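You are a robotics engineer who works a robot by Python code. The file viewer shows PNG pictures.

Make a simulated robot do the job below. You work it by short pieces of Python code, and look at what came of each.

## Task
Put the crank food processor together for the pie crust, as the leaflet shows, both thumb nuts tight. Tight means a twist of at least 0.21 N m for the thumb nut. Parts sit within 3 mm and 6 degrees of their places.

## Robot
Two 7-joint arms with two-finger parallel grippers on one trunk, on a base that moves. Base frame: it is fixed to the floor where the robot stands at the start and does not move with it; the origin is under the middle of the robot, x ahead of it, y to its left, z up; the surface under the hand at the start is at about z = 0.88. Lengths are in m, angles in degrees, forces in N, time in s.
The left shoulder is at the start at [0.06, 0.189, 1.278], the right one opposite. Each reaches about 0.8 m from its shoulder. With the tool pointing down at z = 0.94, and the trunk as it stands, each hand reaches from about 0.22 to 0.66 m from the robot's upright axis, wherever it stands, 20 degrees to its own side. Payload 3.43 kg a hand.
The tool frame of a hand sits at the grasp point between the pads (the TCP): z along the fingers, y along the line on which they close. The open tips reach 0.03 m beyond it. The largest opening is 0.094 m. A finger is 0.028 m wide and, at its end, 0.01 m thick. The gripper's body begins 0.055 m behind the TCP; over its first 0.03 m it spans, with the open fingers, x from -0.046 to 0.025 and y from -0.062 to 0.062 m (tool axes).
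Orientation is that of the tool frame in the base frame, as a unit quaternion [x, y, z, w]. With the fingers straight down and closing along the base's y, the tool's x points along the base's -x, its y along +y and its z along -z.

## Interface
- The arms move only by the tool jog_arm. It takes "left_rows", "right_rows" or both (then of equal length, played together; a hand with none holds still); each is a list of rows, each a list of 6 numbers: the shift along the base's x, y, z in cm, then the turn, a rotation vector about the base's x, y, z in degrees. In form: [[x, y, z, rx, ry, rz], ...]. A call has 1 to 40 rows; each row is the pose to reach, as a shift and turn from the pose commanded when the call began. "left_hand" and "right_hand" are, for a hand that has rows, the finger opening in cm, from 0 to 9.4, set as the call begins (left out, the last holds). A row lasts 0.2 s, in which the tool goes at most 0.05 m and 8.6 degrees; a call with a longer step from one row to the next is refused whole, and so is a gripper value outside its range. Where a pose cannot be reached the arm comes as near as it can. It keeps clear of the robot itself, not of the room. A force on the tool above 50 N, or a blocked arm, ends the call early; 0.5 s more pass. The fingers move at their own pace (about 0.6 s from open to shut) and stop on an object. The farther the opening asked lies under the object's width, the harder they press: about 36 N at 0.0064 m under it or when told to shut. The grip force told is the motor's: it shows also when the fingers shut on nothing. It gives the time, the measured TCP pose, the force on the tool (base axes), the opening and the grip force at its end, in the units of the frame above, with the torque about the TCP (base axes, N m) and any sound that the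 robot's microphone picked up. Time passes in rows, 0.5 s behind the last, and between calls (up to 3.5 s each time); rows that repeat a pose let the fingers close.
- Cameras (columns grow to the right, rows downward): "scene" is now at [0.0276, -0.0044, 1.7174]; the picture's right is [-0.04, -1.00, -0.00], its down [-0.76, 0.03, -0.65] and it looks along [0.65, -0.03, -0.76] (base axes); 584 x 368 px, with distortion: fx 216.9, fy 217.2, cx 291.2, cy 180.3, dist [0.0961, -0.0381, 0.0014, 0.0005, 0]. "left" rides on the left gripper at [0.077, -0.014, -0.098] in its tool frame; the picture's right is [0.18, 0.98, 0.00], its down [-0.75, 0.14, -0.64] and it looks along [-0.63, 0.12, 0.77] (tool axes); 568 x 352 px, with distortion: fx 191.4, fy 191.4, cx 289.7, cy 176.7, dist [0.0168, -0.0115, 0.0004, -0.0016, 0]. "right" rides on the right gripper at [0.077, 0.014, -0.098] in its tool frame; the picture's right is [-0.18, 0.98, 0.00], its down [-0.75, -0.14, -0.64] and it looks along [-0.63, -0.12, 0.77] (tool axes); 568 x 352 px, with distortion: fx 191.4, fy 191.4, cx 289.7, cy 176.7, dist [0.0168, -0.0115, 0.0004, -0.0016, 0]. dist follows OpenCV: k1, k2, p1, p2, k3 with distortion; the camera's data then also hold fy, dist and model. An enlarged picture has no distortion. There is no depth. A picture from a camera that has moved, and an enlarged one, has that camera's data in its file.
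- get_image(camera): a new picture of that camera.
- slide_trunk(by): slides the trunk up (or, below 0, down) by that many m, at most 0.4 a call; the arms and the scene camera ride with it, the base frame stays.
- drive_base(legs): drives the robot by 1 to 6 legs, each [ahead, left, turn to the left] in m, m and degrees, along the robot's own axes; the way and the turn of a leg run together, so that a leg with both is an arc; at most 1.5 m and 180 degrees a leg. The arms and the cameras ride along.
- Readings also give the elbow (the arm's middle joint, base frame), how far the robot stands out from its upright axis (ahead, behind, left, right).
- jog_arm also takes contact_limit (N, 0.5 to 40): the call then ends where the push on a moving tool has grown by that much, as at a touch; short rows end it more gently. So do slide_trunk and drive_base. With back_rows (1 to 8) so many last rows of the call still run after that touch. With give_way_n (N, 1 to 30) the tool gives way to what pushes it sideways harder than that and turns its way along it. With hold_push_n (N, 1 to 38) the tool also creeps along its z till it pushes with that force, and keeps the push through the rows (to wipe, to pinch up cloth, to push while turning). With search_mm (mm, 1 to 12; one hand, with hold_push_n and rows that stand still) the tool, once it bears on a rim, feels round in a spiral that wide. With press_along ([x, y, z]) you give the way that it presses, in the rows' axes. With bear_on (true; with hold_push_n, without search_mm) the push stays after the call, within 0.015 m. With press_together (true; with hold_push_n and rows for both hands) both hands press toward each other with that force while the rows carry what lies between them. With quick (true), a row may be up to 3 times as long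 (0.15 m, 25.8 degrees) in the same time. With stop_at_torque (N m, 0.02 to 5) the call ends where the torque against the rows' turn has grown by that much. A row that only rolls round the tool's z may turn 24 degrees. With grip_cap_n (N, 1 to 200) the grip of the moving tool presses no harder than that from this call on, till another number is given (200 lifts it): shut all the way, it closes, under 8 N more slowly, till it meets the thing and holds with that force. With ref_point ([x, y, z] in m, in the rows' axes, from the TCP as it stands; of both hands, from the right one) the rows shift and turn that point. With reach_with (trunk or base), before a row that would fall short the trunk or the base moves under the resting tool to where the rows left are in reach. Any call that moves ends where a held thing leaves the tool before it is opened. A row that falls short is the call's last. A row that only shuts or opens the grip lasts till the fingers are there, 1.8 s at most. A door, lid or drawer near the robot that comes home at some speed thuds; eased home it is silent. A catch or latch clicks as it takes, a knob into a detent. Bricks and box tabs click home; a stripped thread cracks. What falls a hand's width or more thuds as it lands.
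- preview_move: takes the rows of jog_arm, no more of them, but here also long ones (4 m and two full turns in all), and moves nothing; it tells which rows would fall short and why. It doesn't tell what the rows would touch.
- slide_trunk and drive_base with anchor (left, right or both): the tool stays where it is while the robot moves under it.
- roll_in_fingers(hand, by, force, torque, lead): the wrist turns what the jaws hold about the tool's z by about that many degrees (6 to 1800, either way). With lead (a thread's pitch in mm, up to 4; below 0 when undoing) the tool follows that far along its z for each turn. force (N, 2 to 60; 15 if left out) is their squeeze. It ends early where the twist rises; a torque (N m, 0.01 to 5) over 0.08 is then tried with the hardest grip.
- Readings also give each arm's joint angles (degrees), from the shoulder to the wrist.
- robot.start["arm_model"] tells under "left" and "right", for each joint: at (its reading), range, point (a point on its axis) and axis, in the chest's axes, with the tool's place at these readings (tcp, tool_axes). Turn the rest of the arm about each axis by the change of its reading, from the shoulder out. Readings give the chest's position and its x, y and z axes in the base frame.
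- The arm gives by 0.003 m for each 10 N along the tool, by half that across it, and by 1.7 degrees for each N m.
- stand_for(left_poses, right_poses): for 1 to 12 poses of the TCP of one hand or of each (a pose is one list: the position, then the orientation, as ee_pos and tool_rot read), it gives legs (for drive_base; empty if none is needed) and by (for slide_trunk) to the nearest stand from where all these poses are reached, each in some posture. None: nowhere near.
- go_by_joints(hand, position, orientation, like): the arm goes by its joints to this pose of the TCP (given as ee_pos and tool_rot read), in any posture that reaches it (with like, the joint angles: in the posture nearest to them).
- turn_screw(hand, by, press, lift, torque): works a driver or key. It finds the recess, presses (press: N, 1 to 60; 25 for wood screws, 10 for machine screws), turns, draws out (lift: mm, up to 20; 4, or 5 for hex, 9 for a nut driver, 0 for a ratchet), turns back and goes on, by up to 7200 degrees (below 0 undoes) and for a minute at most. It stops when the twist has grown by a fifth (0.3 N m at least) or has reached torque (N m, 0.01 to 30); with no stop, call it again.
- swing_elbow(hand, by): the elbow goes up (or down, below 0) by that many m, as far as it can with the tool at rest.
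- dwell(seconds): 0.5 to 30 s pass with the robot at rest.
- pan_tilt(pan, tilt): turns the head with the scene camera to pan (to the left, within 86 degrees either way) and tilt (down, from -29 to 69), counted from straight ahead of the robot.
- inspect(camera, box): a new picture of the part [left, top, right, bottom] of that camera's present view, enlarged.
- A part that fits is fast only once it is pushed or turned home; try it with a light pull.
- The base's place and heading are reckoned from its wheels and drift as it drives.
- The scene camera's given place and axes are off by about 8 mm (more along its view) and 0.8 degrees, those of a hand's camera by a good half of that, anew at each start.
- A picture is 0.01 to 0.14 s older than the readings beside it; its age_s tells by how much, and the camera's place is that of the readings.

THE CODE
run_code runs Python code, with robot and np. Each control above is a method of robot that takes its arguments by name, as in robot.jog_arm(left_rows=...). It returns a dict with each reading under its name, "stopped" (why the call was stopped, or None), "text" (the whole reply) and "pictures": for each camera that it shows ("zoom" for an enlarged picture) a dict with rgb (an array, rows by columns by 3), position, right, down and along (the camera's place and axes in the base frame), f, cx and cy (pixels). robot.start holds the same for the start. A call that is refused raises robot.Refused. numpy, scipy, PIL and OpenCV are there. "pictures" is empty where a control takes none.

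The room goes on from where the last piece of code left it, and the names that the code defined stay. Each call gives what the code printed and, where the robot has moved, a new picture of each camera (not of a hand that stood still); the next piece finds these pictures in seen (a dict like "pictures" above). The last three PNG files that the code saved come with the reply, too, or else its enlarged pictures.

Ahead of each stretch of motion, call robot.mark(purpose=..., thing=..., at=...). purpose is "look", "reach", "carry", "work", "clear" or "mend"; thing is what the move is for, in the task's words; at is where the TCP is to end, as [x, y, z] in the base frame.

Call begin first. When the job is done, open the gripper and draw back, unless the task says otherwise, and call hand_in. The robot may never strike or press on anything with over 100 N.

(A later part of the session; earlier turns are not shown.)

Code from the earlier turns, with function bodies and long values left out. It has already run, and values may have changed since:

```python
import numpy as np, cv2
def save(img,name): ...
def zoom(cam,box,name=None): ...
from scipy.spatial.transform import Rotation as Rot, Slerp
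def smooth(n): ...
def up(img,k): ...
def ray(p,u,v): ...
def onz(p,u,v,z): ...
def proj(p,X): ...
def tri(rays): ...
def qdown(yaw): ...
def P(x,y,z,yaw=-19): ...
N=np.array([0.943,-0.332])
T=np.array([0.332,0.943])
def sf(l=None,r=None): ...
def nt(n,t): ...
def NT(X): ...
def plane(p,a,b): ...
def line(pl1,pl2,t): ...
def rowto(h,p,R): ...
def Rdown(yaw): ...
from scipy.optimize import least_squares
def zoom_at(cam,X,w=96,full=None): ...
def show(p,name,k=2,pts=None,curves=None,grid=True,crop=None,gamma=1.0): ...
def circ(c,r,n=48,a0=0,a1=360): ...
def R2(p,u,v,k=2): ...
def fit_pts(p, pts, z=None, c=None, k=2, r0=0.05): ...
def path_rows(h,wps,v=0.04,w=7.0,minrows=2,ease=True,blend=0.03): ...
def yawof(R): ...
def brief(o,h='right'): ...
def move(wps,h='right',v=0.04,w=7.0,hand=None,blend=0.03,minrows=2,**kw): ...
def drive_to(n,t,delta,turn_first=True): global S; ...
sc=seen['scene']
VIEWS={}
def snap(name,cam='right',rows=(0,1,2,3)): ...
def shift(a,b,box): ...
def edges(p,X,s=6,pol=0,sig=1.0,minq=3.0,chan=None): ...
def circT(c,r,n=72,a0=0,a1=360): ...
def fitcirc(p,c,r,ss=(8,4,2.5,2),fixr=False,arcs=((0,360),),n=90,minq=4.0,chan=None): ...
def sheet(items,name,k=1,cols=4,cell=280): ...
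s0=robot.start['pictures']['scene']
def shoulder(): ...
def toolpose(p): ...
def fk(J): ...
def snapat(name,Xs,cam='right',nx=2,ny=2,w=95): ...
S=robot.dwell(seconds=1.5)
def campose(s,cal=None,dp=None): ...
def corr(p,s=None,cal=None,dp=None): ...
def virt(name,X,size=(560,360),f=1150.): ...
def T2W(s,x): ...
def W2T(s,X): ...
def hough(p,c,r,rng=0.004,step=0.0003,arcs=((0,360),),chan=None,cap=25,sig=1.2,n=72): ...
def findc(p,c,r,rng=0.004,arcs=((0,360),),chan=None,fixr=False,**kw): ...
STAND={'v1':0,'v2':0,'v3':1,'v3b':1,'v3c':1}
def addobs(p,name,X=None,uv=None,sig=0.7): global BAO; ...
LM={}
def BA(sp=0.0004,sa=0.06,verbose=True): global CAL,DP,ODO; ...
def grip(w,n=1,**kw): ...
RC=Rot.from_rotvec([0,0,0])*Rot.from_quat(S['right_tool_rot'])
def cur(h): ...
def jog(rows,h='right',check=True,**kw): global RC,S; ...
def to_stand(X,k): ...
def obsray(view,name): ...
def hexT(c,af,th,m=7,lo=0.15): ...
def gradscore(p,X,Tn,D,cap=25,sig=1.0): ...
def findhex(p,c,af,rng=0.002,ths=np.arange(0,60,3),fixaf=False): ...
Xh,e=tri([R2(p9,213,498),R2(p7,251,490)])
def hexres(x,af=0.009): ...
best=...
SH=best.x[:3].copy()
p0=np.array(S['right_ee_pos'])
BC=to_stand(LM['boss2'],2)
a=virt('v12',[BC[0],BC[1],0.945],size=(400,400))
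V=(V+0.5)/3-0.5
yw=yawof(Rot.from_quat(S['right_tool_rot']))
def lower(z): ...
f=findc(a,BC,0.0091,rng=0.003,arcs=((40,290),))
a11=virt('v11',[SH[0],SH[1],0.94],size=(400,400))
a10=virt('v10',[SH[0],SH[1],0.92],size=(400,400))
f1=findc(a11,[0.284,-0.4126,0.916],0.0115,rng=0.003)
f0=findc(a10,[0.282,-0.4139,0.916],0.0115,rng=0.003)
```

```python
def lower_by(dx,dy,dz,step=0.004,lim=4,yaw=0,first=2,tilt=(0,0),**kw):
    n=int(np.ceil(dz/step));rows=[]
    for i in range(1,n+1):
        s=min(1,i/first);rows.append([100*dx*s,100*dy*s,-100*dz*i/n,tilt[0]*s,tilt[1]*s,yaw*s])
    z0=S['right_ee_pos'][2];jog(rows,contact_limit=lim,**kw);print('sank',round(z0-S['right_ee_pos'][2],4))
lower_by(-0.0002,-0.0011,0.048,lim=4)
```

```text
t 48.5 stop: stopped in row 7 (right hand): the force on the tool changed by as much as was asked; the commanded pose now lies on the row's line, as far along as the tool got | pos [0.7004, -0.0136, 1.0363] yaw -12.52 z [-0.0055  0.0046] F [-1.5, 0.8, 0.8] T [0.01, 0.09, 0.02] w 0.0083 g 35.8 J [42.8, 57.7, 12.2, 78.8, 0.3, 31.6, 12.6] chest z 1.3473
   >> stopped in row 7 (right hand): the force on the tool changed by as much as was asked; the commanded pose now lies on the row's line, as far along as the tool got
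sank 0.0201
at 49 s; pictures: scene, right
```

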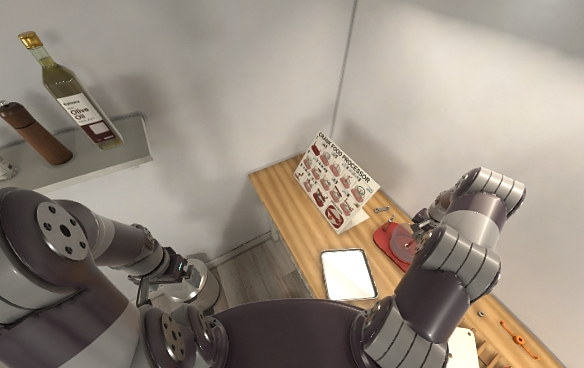

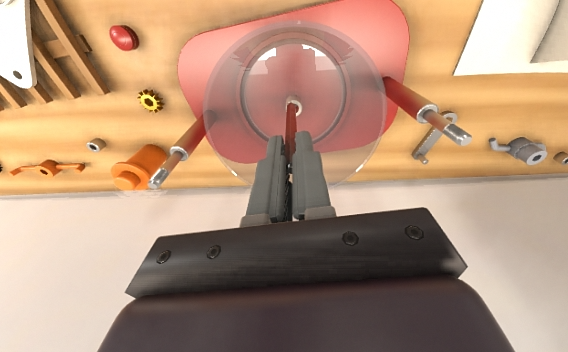

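```python
snapat('v13',[[BC[0],BC[1],0.93]],nx=1,ny=2);STAND['v13']=2
a=virt('v13',[BC[0],BC[1],0.925],size=(300,300));show(a,'a.png',k=4)
f=findc(a,BC,0.0091,rng=0.004,arcs=((40,290),));print('boss',f['c'],f['r'],f['frac'],W2T(S,f['c']))
print(S['chest axes'],VIEWS['v12']['S']['chest axes'],S['chest position'],VIEWS['v12']['S']['chest position'])
```

```text
boss [ 0.7006 -0.0111  0.9213] 0.009024796216474411 0.8548387096774194 [-0.0004  0.0021  0.1151]
[[0.7299, 0.6836, -0.001], [-0.6836, 0.7299, 0.0009], [0.0014, 0.0, 1.0]] [[0.7299, 0.6836, -0.001], [-0.6836, 0.7299, 0.0009], [0.0014, 0.0001, 1.0]] [0.0637, 0.0805, 1.3473] [0.0638, 0.0806, 1.3474]
at 49 s; pictures: a.png
```

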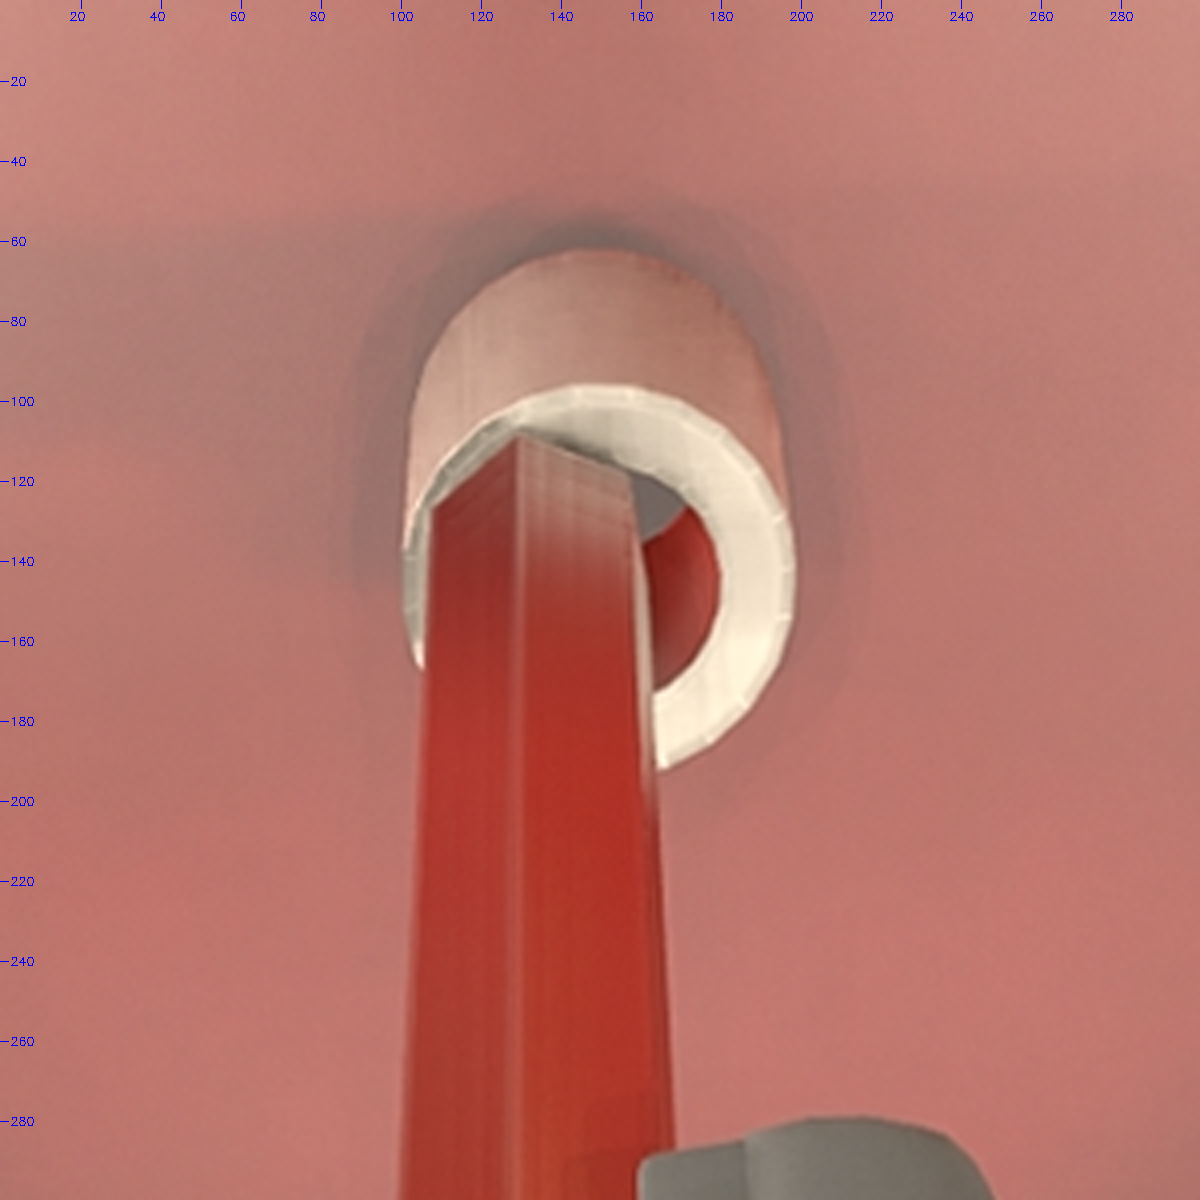

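```python
V=(np.array([(433,512),(521,434),(632,476)])+0.5)/4-0.5
yw=yawof(Rot.from_quat(S['right_tool_rot']))
for z in (0.9213,0.9228,0.9243):
    X,r=lower(z);print(z,X,W2T(S,X),f['c']-X)
X,_=lower(0.9228);d=f['c']-X;END=W2T(S,X)
robot.mark(purpose='mend',thing='shaft',at=[0.7015,-0.0112,1.038])
jog([[0,0,0.2,0,0,0],[d[0]*100,d[1]*100,0.2,0,0,0],[d[0]*100,d[1]*100,0.2,0,0,0]])
snapat('v14',[[BC[0],BC[1],0.93]],nx=1,ny=1);STAND['v14']=2
a=virt('v14',[BC[0],BC[1],0.925],size=(300,300));show(a,'a.png',k=4)
f=findc(a,BC,0.0091,rng=0.004,arcs=((40,290),));print('boss',f['c'],f['r'],f['frac'],W2T(S,f['c']),'offset',f['c']-T2W(S,END))
```

```text
0.9213 [ 0.698  -0.0128  0.9213] [ 0.0017 -0.0002  0.115 ] [ 0.0026  0.0018 -0.    ]
0.9228 [ 0.6976 -0.0126  0.9228] [ 0.0022 -0.0001  0.1135] [ 0.003   0.0016 -0.0015]
0.9243 [ 0.6971 -0.0124  0.9243] [0.0027 0.     0.112 ] [ 0.0035  0.0014 -0.003 ]
t 49.4 stop: None | pos [0.7029, -0.0091, 1.0379] yaw -12.52 z [-0.0018  0.0022] F [-0.4, 0.2, -0.5] T [0.02, 0.03, 0.04] w 0.0083 g 35.4 J [42.5, 57.8, 11.9, 78.3, 0.3, 32.1, 12.9] chest z 1.3474
boss [ 0.699  -0.0089  0.9213] 0.009027464150471806 0.9516129032258065 [ 0.0036 -0.0008  0.1167] offset [-0.0015 -0.0005 -0.0031]
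at 49 s; pictures: scene, right, a.png
```

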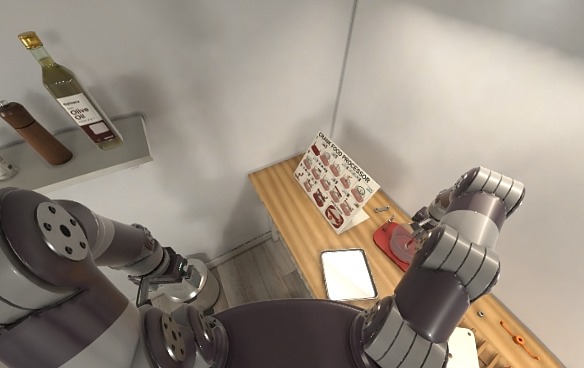

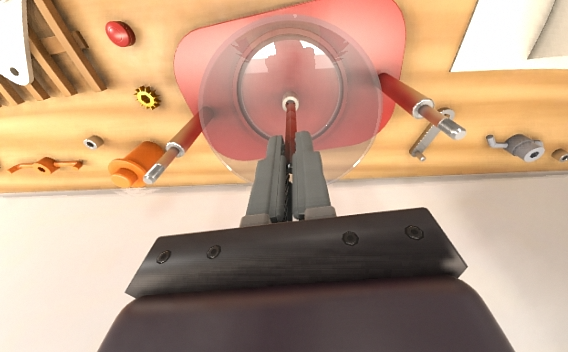

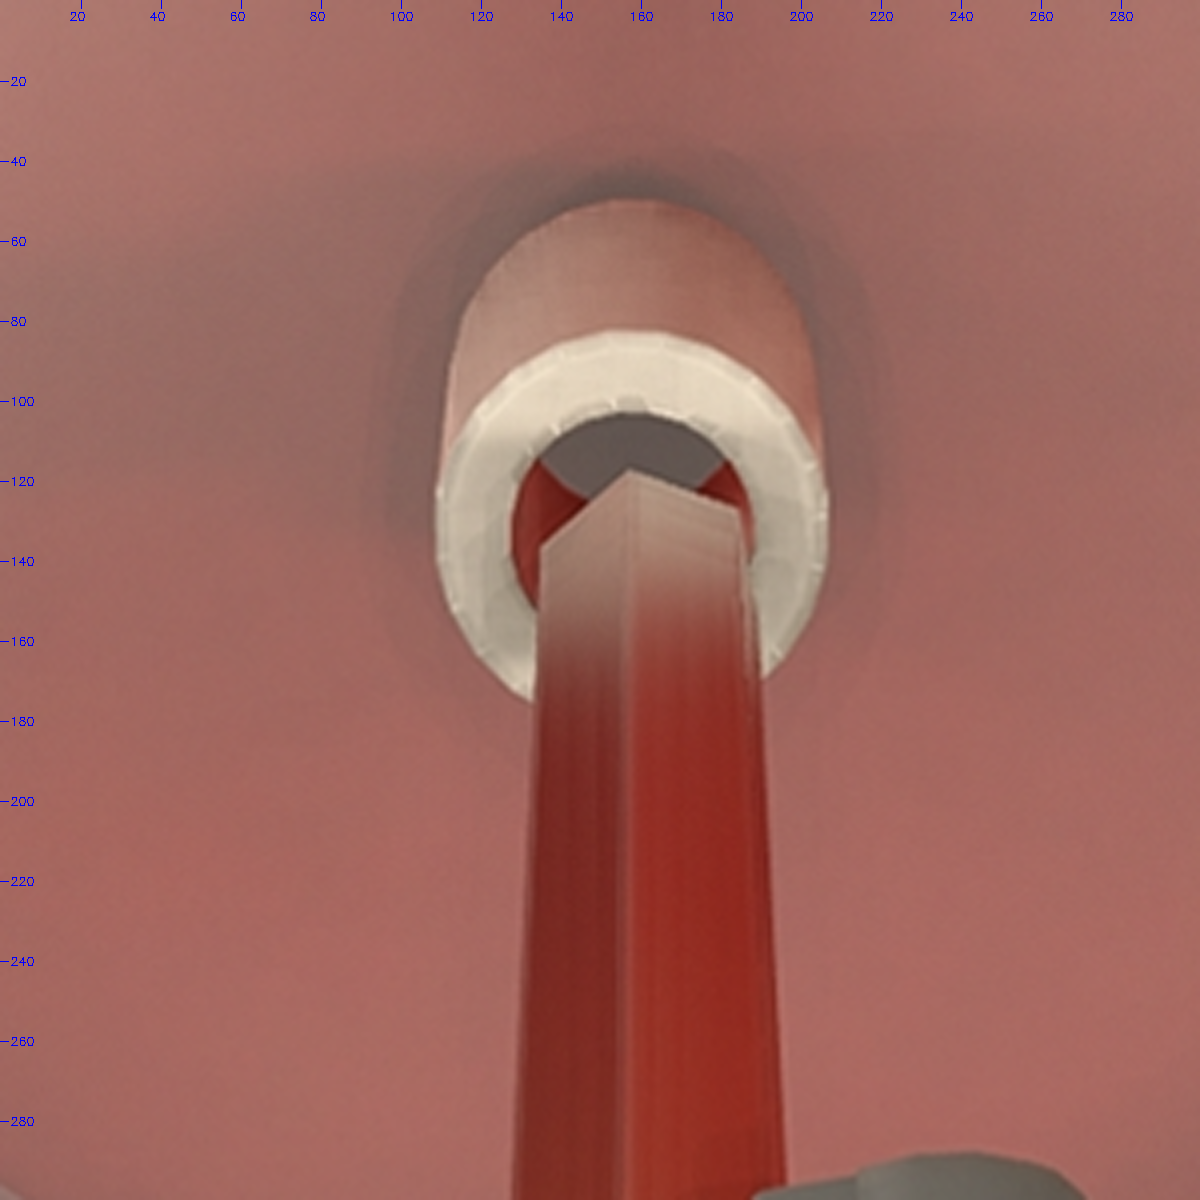

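```python
robot.mark(purpose='carry',thing='shaft',at=[0.7015,-0.0096,1.016])
rows=[[-0.12,-0.045,0,0,0,0],[-0.12,-0.045,-0.1,0,0,0],[-0.12,-0.045,-0.25,0,0,0],[-0.12,-0.045,-0.4,0,0,0]]+[[-0.12,-0.045,-z,0,0,0] for z in (0.6,0.9,1.2,1.5,1.8,2.1,2.4,2.7)]
jog(rows,contact_limit=5)
snapat('v15',[[BC[0],BC[1],0.93]],nx=1,ny=1);STAND['v15']=2
a=virt('v15',[BC[0],BC[1],0.925],size=(300,300));show(a,'a.png',k=4)
f=findc(a,BC,0.0091,rng=0.004,arcs=((40,290),));print('boss',f['c'],f['r'],f['frac'],W2T(S,f['c']),'offset',f['c']-T2W(S,END))
```

```text
t 52.4 stop: stopped in row 12 (right hand): the force on the tool changed by as much as was asked; the commanded pose now lies on the row's line, as far along as the tool got | pos [0.7027, -0.0113, 1.0144] yaw -12.52 z [-0.004   0.0004] F [-0.6, -0.8, 1.3] T [-0.03, -0.01, 0.03] w 0.0083 g 35.9 J [42.5, 60.8, 12.5, 76.4, 0.2, 30.5, 13.0] chest z 1.3473
   >> stopped in row 12 (right hand): the force on the tool changed by as much as was asked; the commanded pose now lies on the row's line, as far along as the tool got
boss [ 0.6994 -0.011   0.9213] 0.008993975877533996 0.9354838709677419 [ 0.0029 -0.0004  0.0932] offset [-0.0006 -0.0002  0.0204]
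at 52 s; pictures: scene, right, a.png
```

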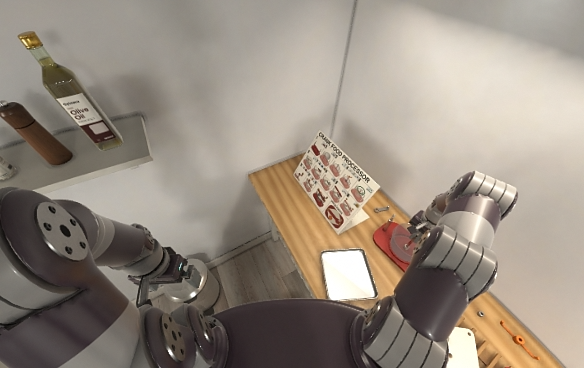

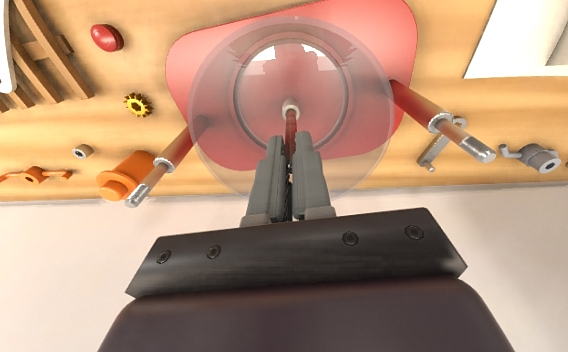

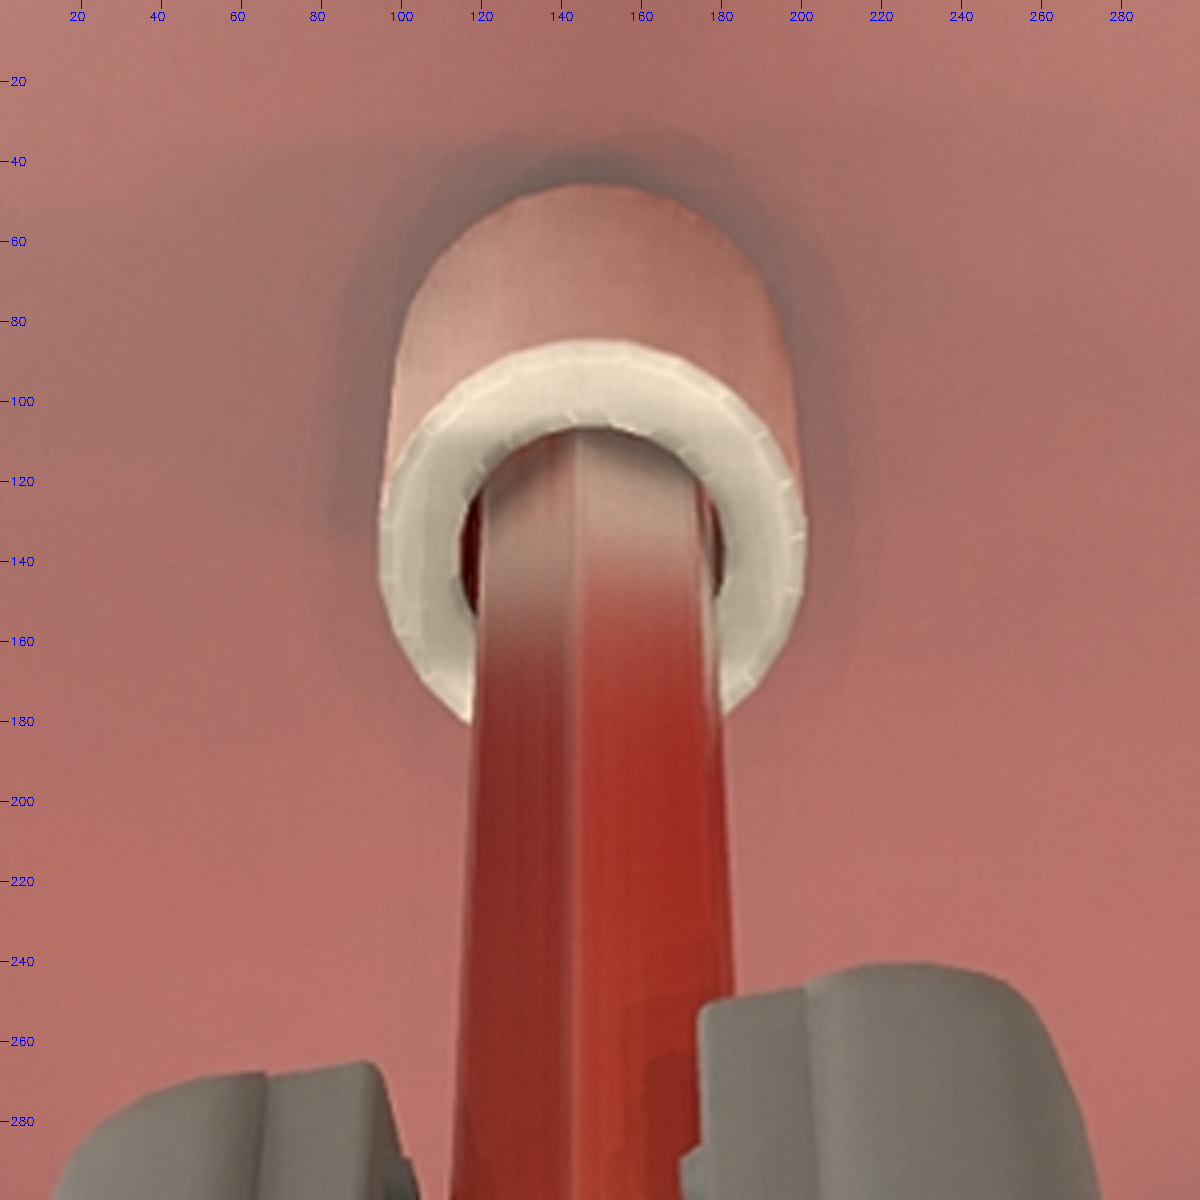

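```python
robot.mark(purpose='clear',thing='shaft',at=[0.695,0.0,1.09])
p0=np.array(S['right_ee_pos'])
rows=path_rows('right',[(p0+[0,0,0.045],None),([0.69,0.0,1.09],None)],v=0.03,blend=0.01)
jog([[0]*6]+rows,right_hand=4.5)
snapat('v16',[[0.70,-0.011,0.98],[0.70,-0.011,0.93]],nx=1,ny=2);STAND['v16']=2
a=virt('v16',[0.70,-0.011,0.97],size=(400,500));show(a,'a.png',k=2)
s4=robot.get_image(camera='scene')['pictures']['scene']
def vline(p,pts):
    o=None;D=[]
    for u,v in pts:
        o,d=ray(p,u,v);D.append(d[:2]/np.linalg.norm(d[:2]))
    return o[:2],np.array(D)
for p,pts in [(s0,[(101,3),(135,65),(163,117)]),(s4,[(358,3),(346,60),(334,115)]),(sc,[(333,3),(326,60),(320,112)])]:
    o,D=vline(p,pts)
    for d in D:
        s_=(0.965-T@o)/(T@d);print('wall n',round(N@(o+s_*d),3),end='; ')
    print()
p9=virt('v9',[0.9,0.32,0.9],size=(600,360))
print('edge',NT(onz(p9,10,345,0.88)),NT(onz(p9,520,329,0.88)))
pz=zoom('right',[300,150,568,316]);show(pz,'b.png')
pz=zoom_at('scene',[0.98,0.62,0.9],w=90);show(pz,'c.png')
```

```text
t 54.3 stop: None | pos [0.6901, -0.001, 1.0921] yaw -12.52 z [-0.004   0.0004] F [-0.1, 1.0, -0.2] T [0.0, 0.02, -0.01] w 0.0455 g 0.0 J [41.2, 48.0, 12.5, 85.2, 0.2, 34.5, 14.3] chest z 1.3474
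wall n 0.807; wall n 0.813; wall n 0.814; 
wall n 0.841; wall n 0.835; wall n 0.821; 
wall n 0.83; wall n 0.829; wall n 0.829; 
edge [0.8111 0.5833 0.88  ] [0.8123 0.7356 0.88  ]
at 54 s; pictures: scene, right, a.png, b.png, c.png
```

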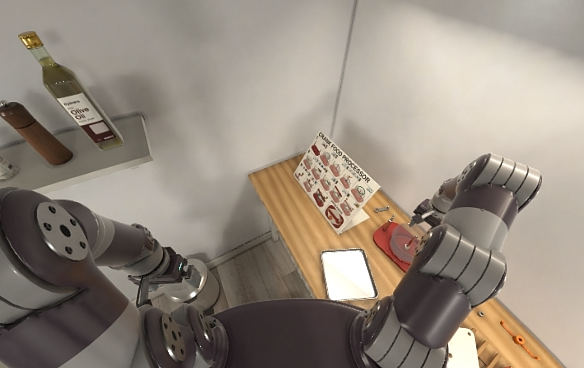

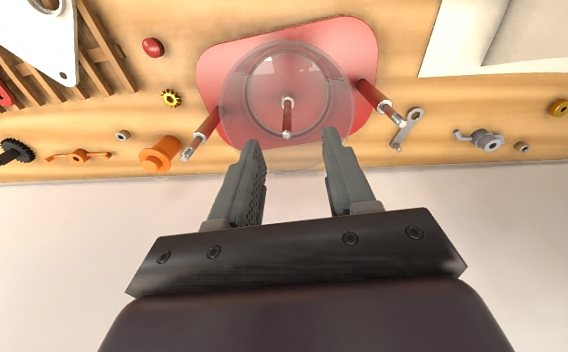

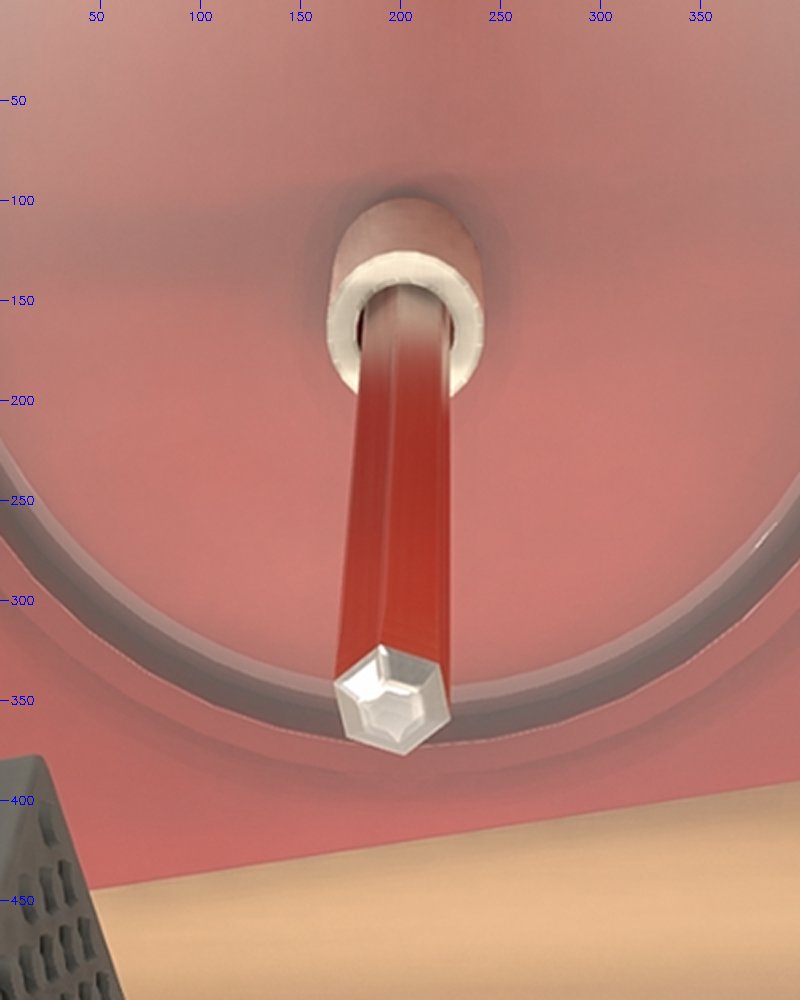

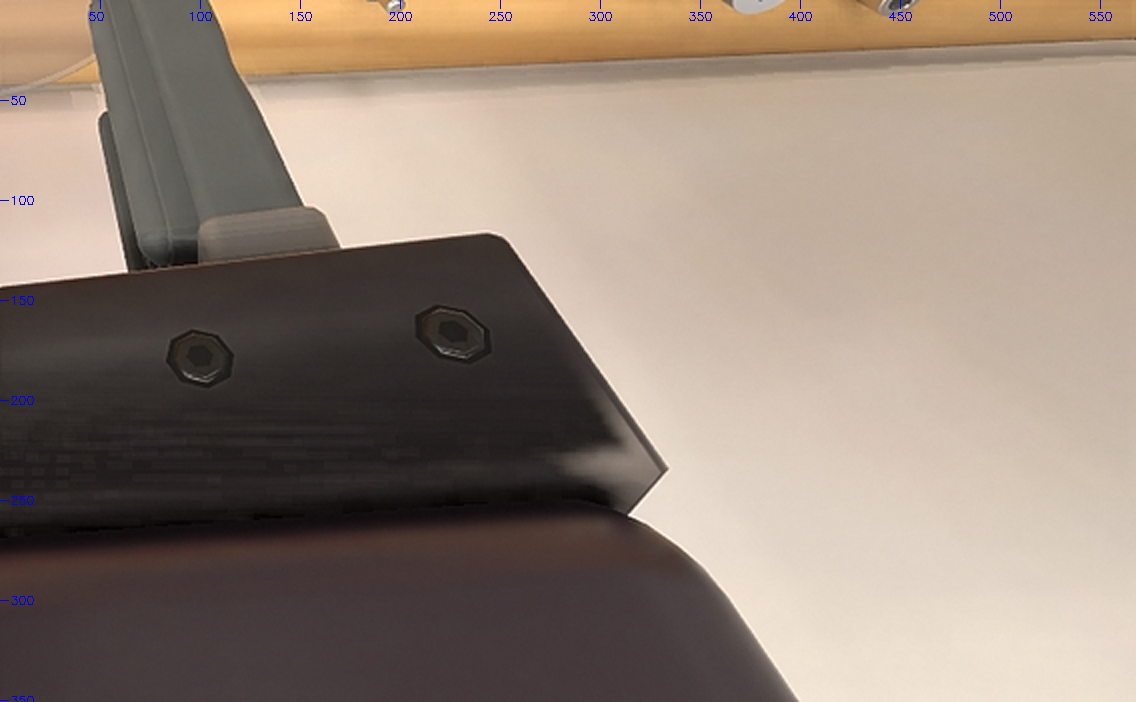

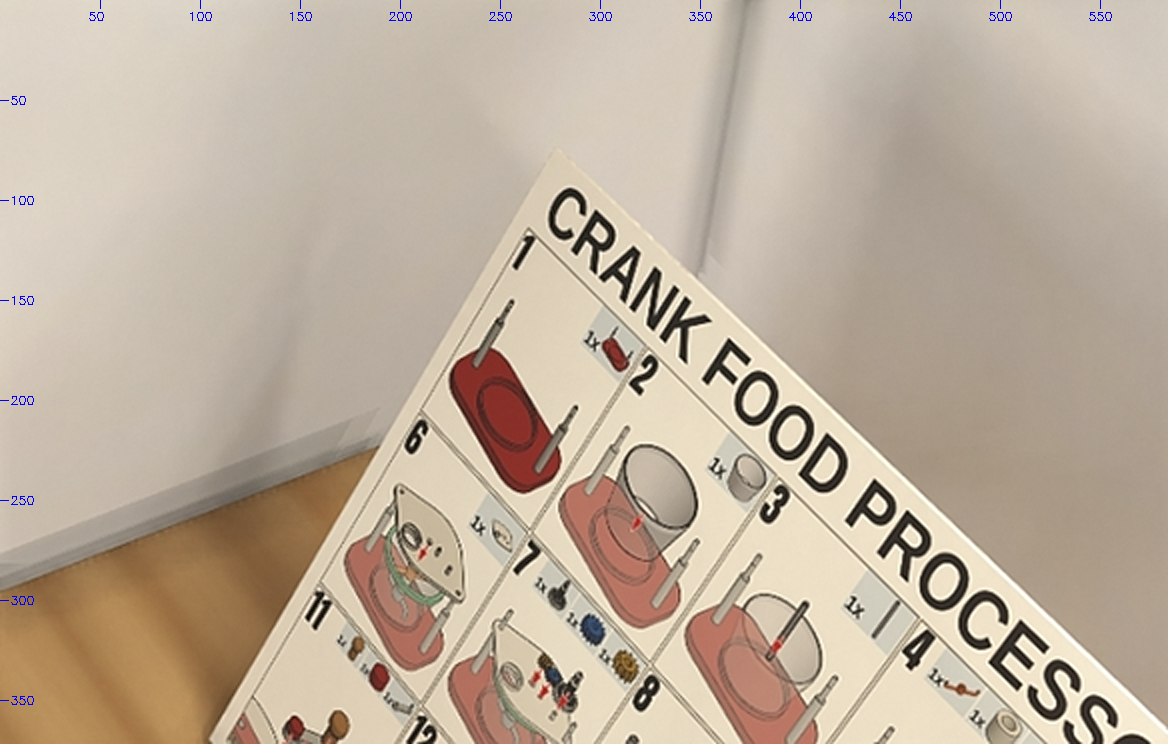

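```python
f=findhex(a,[0.70,-0.011,1.009],0.009,rng=0.004,fixaf=True);print('shaft top',f['c'],f['th'],f['frac'])
fb=findc(a,BC,0.0091,rng=0.004,arcs=((40,290),));print('boss',fb['c'])
for p,uv in [(s0,(238,148)),(s4,(380,189))]:
    o,d=ray(p,*uv);s_=(0.412-T@o[:2])/(T@d[:2]);print('leaf top',NT(o+s_*d))
f2=corr(VIEWS['v2']['full'],VIEWS['v2']['S']);o,d=ray(f2,457,303);s_=(0.415-T@o[:2])/(T@d[:2]);print('leaf top v2',NT(o+s_*d))
snapat('v16',[[0.894,0.268,0.9],[0.942,0.339,0.89],[0.895,0.385,0.885]],nx=2,ny=1)
p=virt('v16',[0.89,0.30,0.9],size=(900,500));show(p,'a.png',k=1.3)
for ts,dl in [(0.48,62.5),(0.45,75)]:
    print(ts,dl)
o=robot.stand_for(right_poses=[P(*Xh[:2],0.93),P(*Xh[:2],1.08),P(0.70,-0.011,0.96),P(0.70,-0.011,1.08)]);print(o['text'])
print(S['robot x, y, heading'],NT(np.array(S['robot x, y, heading'])),S['stands out'])
```

```text
shaft top [ 0.7016 -0.0117  1.009 ] 46.91767916414319 0.6428571428571429
boss [ 0.6999 -0.0114  0.9213]
leaf top [0.6114 0.412  1.1211]
leaf top [0.6242 0.412  1.0946]
leaf top v2 [0.5739 0.415  1.1622]
0.48 62.5
0.45 75
legs: [[0.375, 0.15, 0.0], [0.0, 0.0, 15.0]]
by: -0.1
[0.0635, 0.0829, 43.1] [ 0.0324  0.0993 43.1   ] [0.458, 0.255, 0.351, 0.543]
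at 54 s; pictures: scene, a.png
```

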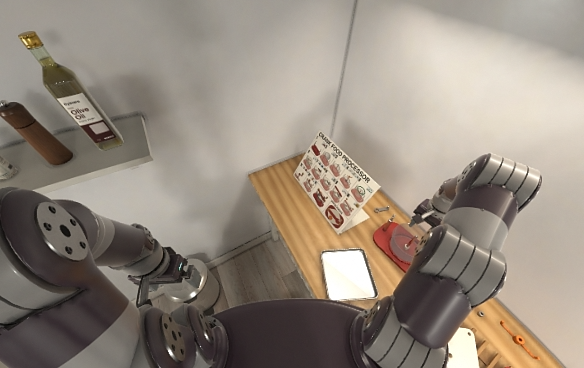

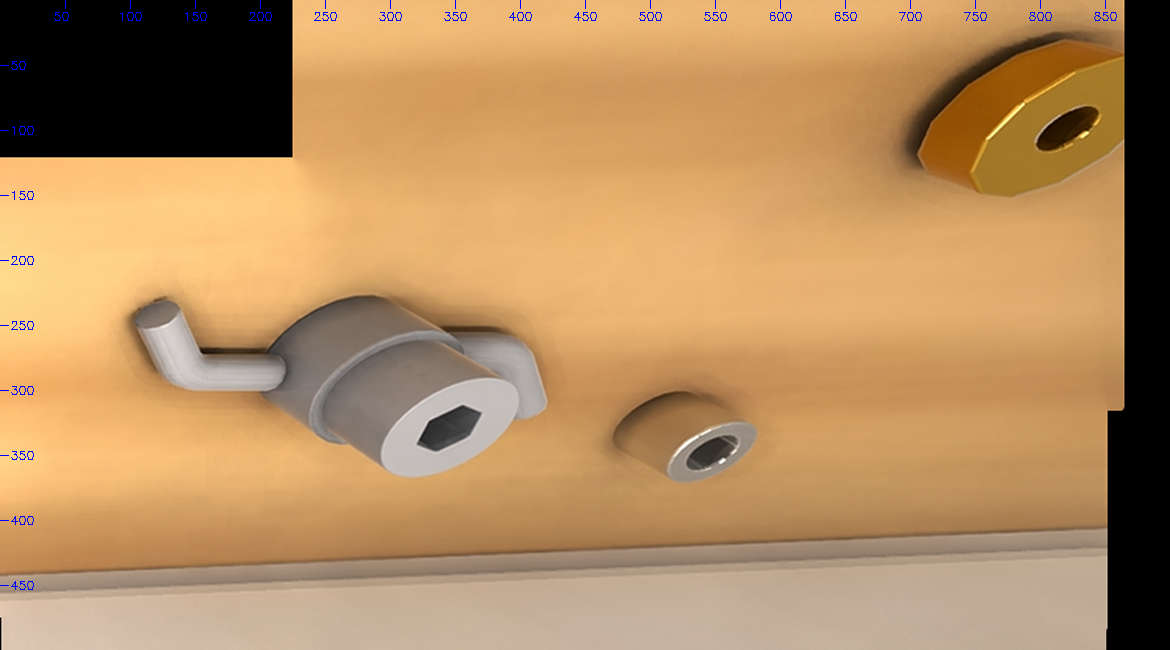

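```python
for p,bc,fc in [(s4,(143,113),(150,156))]:
    o,d=ray(p,*bc);s_=(0.965-T@o[:2])/(T@d[:2]);Xb=o+s_*d;print('shelf back',NT(Xb),'front',NT(onz(p,*fc,Xb[2])))
def edgeplane(p,a,b):
    o,d1=ray(p,*a);o,d2=ray(p,*b);n=np.cross(d1,d2);n/=np.linalg.norm(n);return n,n@o
for t in (0.42,0.6):
    print('leaf top edge',NT(line(edgeplane(f2,(470,303),(566,310)),edgeplane(s0,(150,129),(238,148)),t)))
def r2b(x,y):
    X,Y,h=S['robot x, y, heading'];return Rot.from_euler('z',h,degrees=True).apply([x,y,0])[:2]+[X,Y]
zl=S['left_ee_pos'][2]
robot.mark(purpose='clear',thing='left hand, away from the wall shelf',at=[*r2b(0.01,0.365),zl])
move([([*r2b(0.12,0.365),zl],None),([*r2b(0.01,0.365),zl],None)],h='left',blend=0.05)
print(S['stands out'])
def drive_to(n,t,delta,turn_first=True,anchor=None):
    global S,RC
    x,y,hd=S['robot x, y, heading']; tgt=nt(n,t); dh=delta-19.4-hd
    legs=[]
    if abs(dh)>2.0 and turn_first: legs.append([0,0,float(dh)]); hd+=dh
    d=Rot.from_euler('z',-hd,degrees=True).apply([tgt[0]-x,tgt[1]-y,0])
    legs.append([float(d[0]),float(d[1]),0])
    if abs(dh)>2.0 and not turn_first: legs.append([0,0,float(dh)])
    print(legs)
    S=robot.drive_base(legs=legs,**({'anchor':anchor} if anchor else {}));brief(S);RC=Rot.from_quat(S['right_tool_rot'])
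    print(S['robot x, y, heading'],NT(np.array(S['robot x, y, heading'])),S['stands out'],'shoulder',NT(shoulder()))
robot.mark(purpose='reach',thing='dough hook',at=[Xh[0],Xh[1],0.93])
drive_to(0.05,0.425,70,anchor='right')
```

```text
shelf back [-0.0581  0.965   1.3435] front [-0.0703  0.7253  1.3435]
leaf top edge [0.571  0.42   1.1621]
leaf top edge [0.566  0.6    1.1661]
t 56.9 stop: None | pos [-0.1807, 0.3583, 1.2155] yaw 42.92 z [-0.0026  0.0011] F [-0.1, 0.1, -1.4] T [0.04, 0.01, -0.01] w 0.0938 g 0.0 J [105.0, -11.0, 24.2, 141.6, -0.1, 25.3, -104.9] chest z 1.347
[0.458, 0.255, 0.43, 0.543]
[[0, 0, 7.5], [0.3119879388773973, 0.09482992207121858, 0]]
t 65.2 stop: None | pos [0.6855, -0.007, 1.092] yaw -12.63 z [-0.002   0.0002] F [0.3, 0.3, 0.0] T [-0.03, 0.02, 0.01] w 0.0455 g 0.1 J [95.0, 45.4, 15.3, 86.6, -0.2, 32.8, -31.3] chest z 1.3471
[0.1885, 0.3807, 50.8] [ 0.0514  0.4216 50.8   ] [0.262, 0.262, 0.43, 0.68] shoulder [0.2451 0.4048 1.347 ]
at 65 s; pictures: scene, right, left
```

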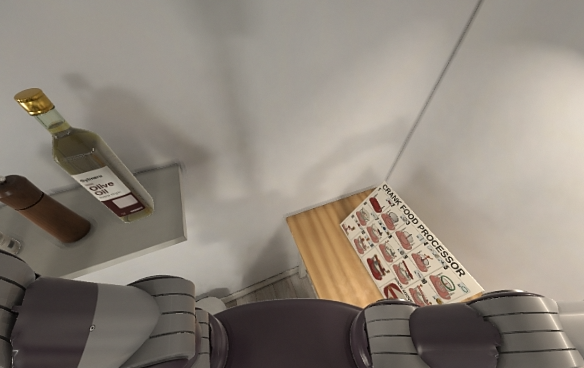

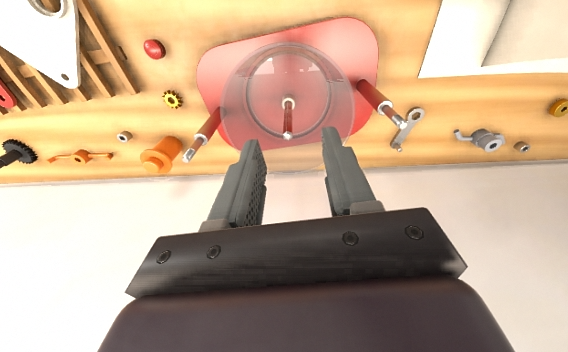

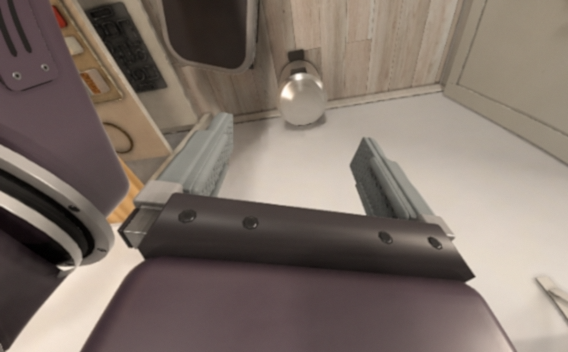

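```python
RAD=dict(blue=0.0043,sp1=0.0079,lidhole=0.0048,Lsh=0.0079,Rsh=0.0078,boss2=0.00903,crank=0.0126)
def reloc(view,stand,names,guess,rng=0.006,name='a.png'):
    Xs=[LM[n]+guess for n in names];snapat(view,Xs,nx=1,ny=1);STAND[view]=stand;items=[];A=[];B=[]
    for n,c in zip(names,Xs):
        p=virt(view,c,size=(400,340));f=findc(p,c,RAD[n],rng=rng,**({'arcs':((40,290),)} if n=='boss2' else {}))
        items.append((p,[circ(f['c'],f['r'],32)],f"{n} {f['frac']:.2f}",f['c']));print(n,(f['c']-LM[n]),round(f['r'],4),round(f['frac'],2))
        if f['frac']>0.6 and abs(f['r']-RAD[n])<0.0004: addobs(p,n,f['c']);A.append(LM[n]);B.append(f['c'])
    if name: sheet(items,name,cols=len(items),cell=200)
    A=np.array(A);B=np.array(B);c0=np.array([0.7,0,0])
    s=least_squares(lambda o:np.r_[(Rot.from_rotvec([0,0,o[2]]).apply(A-c0)+c0+[o[0],o[1],0]-B)[:,:2].ravel(),o[2]*0.01],np.zeros(3));ODO[stand]=s.x;print('odo',s.x,s.fun.round(4))
reloc('v17',3,['sp1','lidhole','Lsh','Rsh','boss2'],np.array([-0.003,-0.006,0]))
LM['hook']=Xh-[0,-0.0015,0]
H=to_stand(LM['hook'],3);print(H)
robot.mark(purpose='reach',thing='dough hook',at=[H[0],H[1],0.93])
move([([*nt(0.745,0.36),1.08],Rdown(-15)),([H[0],H[1],0.985],Rdown(-16))],hand=4.4,blend=0.04)
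snapat('v18',[H],nx=3,ny=2);STAND['v18']=3
a=virt('v18',H,size=(1000,600));show(a,'b.png',k=1.2)
```

```text
sp1 [-0.0017 -0.0073  0.    ] 0.008 1.0
lidhole [-0.0016 -0.0074  0.    ] 0.0048 1.0
Lsh [-0.0024 -0.0075  0.    ] 0.0079 0.72
Rsh [-0.0023 -0.0079  0.    ] 0.0078 0.66
boss2 [-0.003  -0.0077  0.    ] 0.009 0.95
odo [-0.0025 -0.0075  0.0023] [-0.0002 -0.0003 -0.0002 -0.0004 -0.0002  0.0001  0.      0.0004  0.0006
  0.0003  0.    ]
[0.8907 0.2631 0.9115]
t 68.0 stop: None | pos [0.891, 0.264, 0.9843] yaw -16.10 z [-0.0057  0.0028] F [-1.0, 0.3, 0.0] T [-0.04, 0.01, 0.01] w 0.0442 g 0.2 J [55.1, 76.9, 7.3, 52.9, 0.0, 43.2, 11.8] chest z 1.347
at 68 s; pictures: scene, right, a.png, b.png
```

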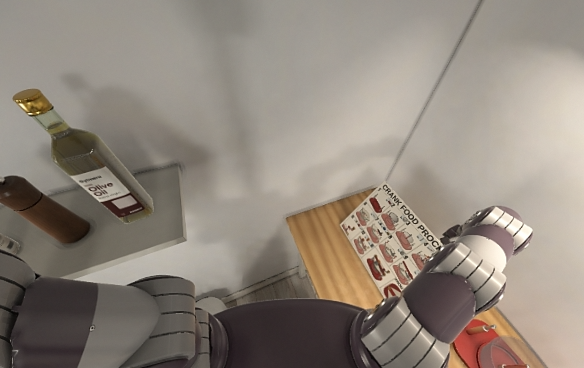

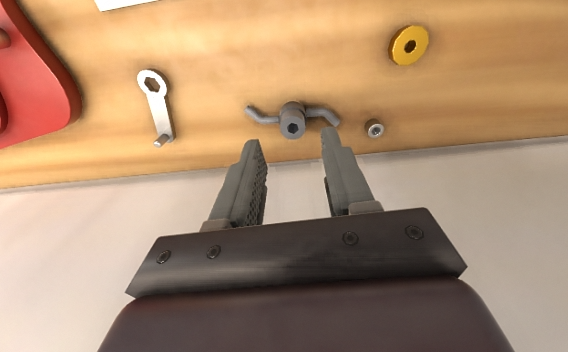

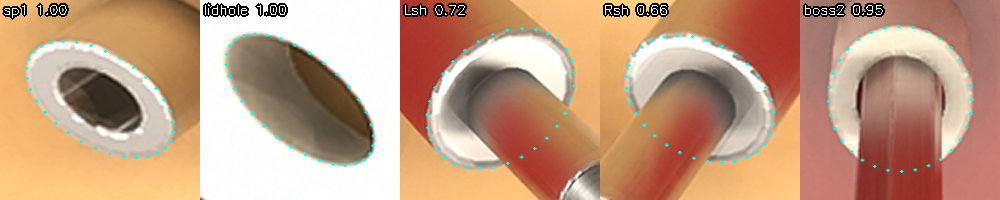

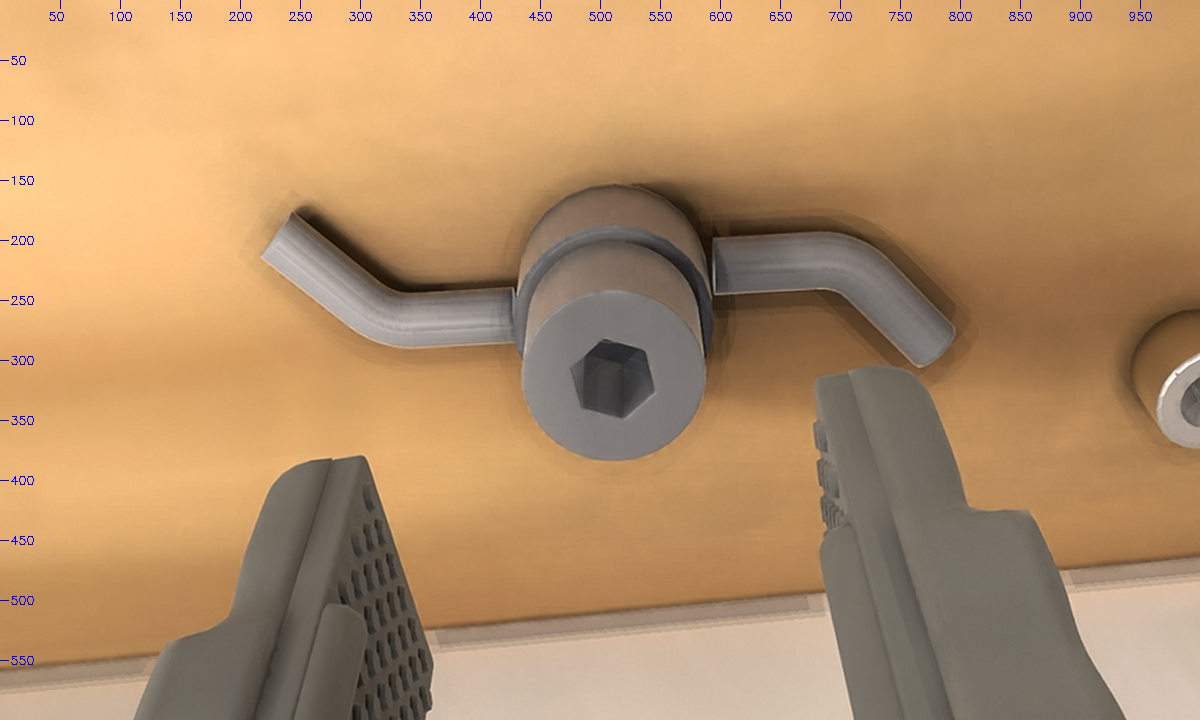

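```python
snapat('v18',[to_stand(LM['crank'],3),[0.939,0.333,0.893],[0.895,0.375,0.89]],nx=1,ny=2)
items=[]
def addfit(view,name,c,r,rng=0.004,minfrac=0.6,**kw):
    p=virt(view,c,size=(420,360));f=findc(p,c,r,rng=rng,**kw)
    items.append((p,[circ(f['c'],f['r'],32)],f"{name} {view} {f['frac']:.2f}",f['c']));print(name,view,f['c'],round(f['r'],4),round(f['frac'],2))
    if f['frac']>minfrac: addobs(p,name,f['c'])
    return f
STAND['v16']=2
for v in('v9','v16'): addfit(v,'hook',to_stand(LM['hook'],2),0.0122)
ft=addfit('v18','hook',H+[0.002,0.001,0],0.0122)
LM['sp2']=np.array([0.942,0.339,0.894])
for v in('v9','v16'): addfit(v,'sp2',to_stand(LM['sp2'],2),0.0079)
addfit('v18','sp2',to_stand(LM['sp2'],3),0.0079)
addfit('v18','crank',to_stand(LM['crank'],3),0.0126)
c=to_stand(LM['boss2'],2);addfit('v16','boss2',c,0.009,arcs=((40,290),))
sheet(items,'a.png',cols=4,cell=240)
BA(sp=0.0009,sa=0.08)
```

```text
hook v9 [0.8939 0.2682 0.9115] 0.0118 1.0
hook v16 [0.8964 0.2695 0.9115] 0.0119 1.0
hook v18 [0.8939 0.2635 0.9115] 0.0121 0.83
sp2 v9 [0.9408 0.3376 0.894 ] 0.0079 0.99
sp2 v16 [0.9439 0.3399 0.894 ] 0.008 1.0
sp2 v18 [0.9431 0.3364 0.894 ] 0.0076 0.67
crank v18 [0.8061 0.1593 0.8863] 0.0124 0.92
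boss2 v16 [ 0.6999 -0.0114  0.9213] 0.009 0.95
cal mm [-0.2349 -0.4954  1.4619] +- [0.9762 0.2965 0.86  ] deg [0.2595 0.2977 0.0318] +- [0.1024 0.1285 0.0704] finger [-0.1534  0.7635 -0.0449] chi2 24.572263626790043 dof 58
pose corr {'v1': [-0.3, 0.1, 0.33, 0.01, 0.02, 0.04], 'v10': [0.29, -0.16, -0.27, -0.03, -0.0, -0.01], 'v12': [-0.3, -0.6, -0.01, -0.01, 0.01, 0.0], 'v16': [-0.05, 0.61, -0.37, 0.0, 0.0, -0.03], 'v17': [0.14, 0.02, 0.2, -0.03, 0.0, -0.08], 'v18': [-0.14, -0.0, -0.28, -0.02, 0.02, 0.07], 'v2': [0.3, -0.11, -0.44, -0.01, -0.01, -0.03], 'v4': [-0.17, -0.41, -0.0, -0.0, 0.0, 0.0], 'v5': [0.17, 0.41, 0.0, 0.0, -0.0, -0.0], 'v7': [-1.73, -0.02, -0.33, 0.02, 0.04, -0.01], 'v8': [0.96, 0.33, 0.47, 0.0, -0.0, -0.0], 'v9': [0.47, -0.14, 0.76, 0.09, -0.06, 0.02]}
odo {2: array([-0.0002, -0.0009, -0.0002]), 3: array([-0.0024, -0.0074,  0.0011])}
big []
{'blue': [0.4958, -0.0922, 0.8904], 'sp1': [0.6481, -0.2989, 0.8934], 'lidhole': [0.5496, -0.2783, 0.9017], 'pusher': [0.6944, -0.2379, 0.9389], 'Lsh': [0.7233, 0.0928, 0.985], 'boss0': [0.4857, 0.3713, 0.9009], 'crank': [0.8081, 0.1667, 0.8862], 'boss1': [0.5318, 0.4131, 0.9065], 'Rsh': [0.676, -0.1121, 0.9855], 'boss2': [0.6982, -0.009, 0.9253], 'hook': [0.8956, 0.2709, 0.9118], 'sp2': [0.9465, 0.3443, 0.8915]}
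at 68 s; pictures: a.png
```

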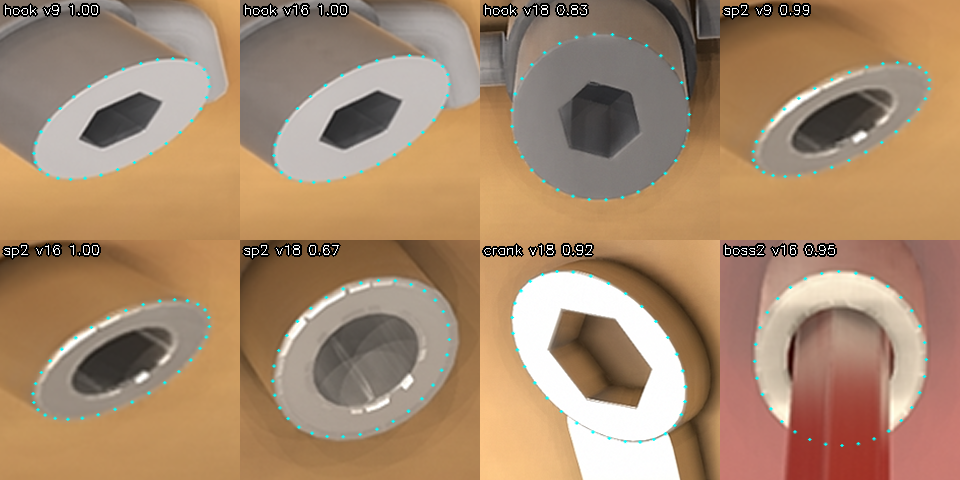

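```python
LM['boss2']=np.array([0.6998,-0.0098,0.9215])
p=virt('v18',H,size=(420,360));ft=findc(p,[0.8939,0.2635,0.9118],0.012);fh=findhex(p,ft['c'],0.0098,rng=0.0008);print(ft['c'],ft['r'],fh['c'],fh['af'],fh['th'],fh['frac'])
c=ft['c'];yaw=fh['th']+30-90
move([([c[0],c[1],0.955],Rdown(yaw)),([c[0],c[1],0.9325],None)],v=0.018,blend=0.01)
def look(view,stand,X,nx=1,ny=1,size=(500,340)):
    snapat(view,[X],nx=nx,ny=ny);STAND[view]=stand;return virt(view,X,size=size)
a=look('v19',3,c);f=findc(a,c,0.012,rng=0.004);print(f['c'],f['r'],f['frac'],W2T(S,f['c']))
if np.abs(W2T(S,f['c'])[:2]).max()<0.003:
    grip(0)
    a=look('v20',3,c);f=findc(a,f['c'],0.012,rng=0.003);print(f['c'],f['r'],f['frac'],W2T(S,f['c']))
    fh=findhex(a,f['c'],0.0098,rng=0.001);print(fh['c'],fh['af'],fh['th'],fh['frac'])
show(a,'a.png',curves=[circ(f['c'],f['r']),fh['curve']])
```

```text
[0.8932 0.2637 0.9118] 0.01206166111347756 [0.8932 0.2636 0.9118] 0.010087998456864167 47.398095239234934 0.9761904761904762
t 69.4 stop: None | pos [0.892, 0.2628, 0.934] yaw -12.40 z [ 0.002  -0.0002] F [-0.7, -0.6, 0.2] T [0.02, 0.0, -0.04] w 0.0442 g 0.1 J [55.1, 87.5, 5.2, 44.0, 0.0, 43.1, 8.2] chest z 1.347
[0.8931 0.2618 0.9118] 0.012224400908472892 0.8888888888888888 [-0.0012 -0.0007  0.0222]
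t 70.5 stop: None | pos [0.8944, 0.2629, 0.9332] yaw -12.40 z [-0.002   0.0002] F [-0.1, 0.0, 0.1] T [0.04, 0.0, -0.01] w 0.0225 g 36.1 J [55.1, 88.0, 4.8, 43.4, 0.0, 43.8, 8.2] chest z 1.347
[0.8944 0.2626 0.9118] 0.011912616701088704 0.6 [-0.0001 -0.0003  0.0214]
[0.8941 0.2627 0.9118] 0.00994343607256159 47.05457613408019 0.8333333333333334
at 71 s; pictures: scene, right, a.png
```

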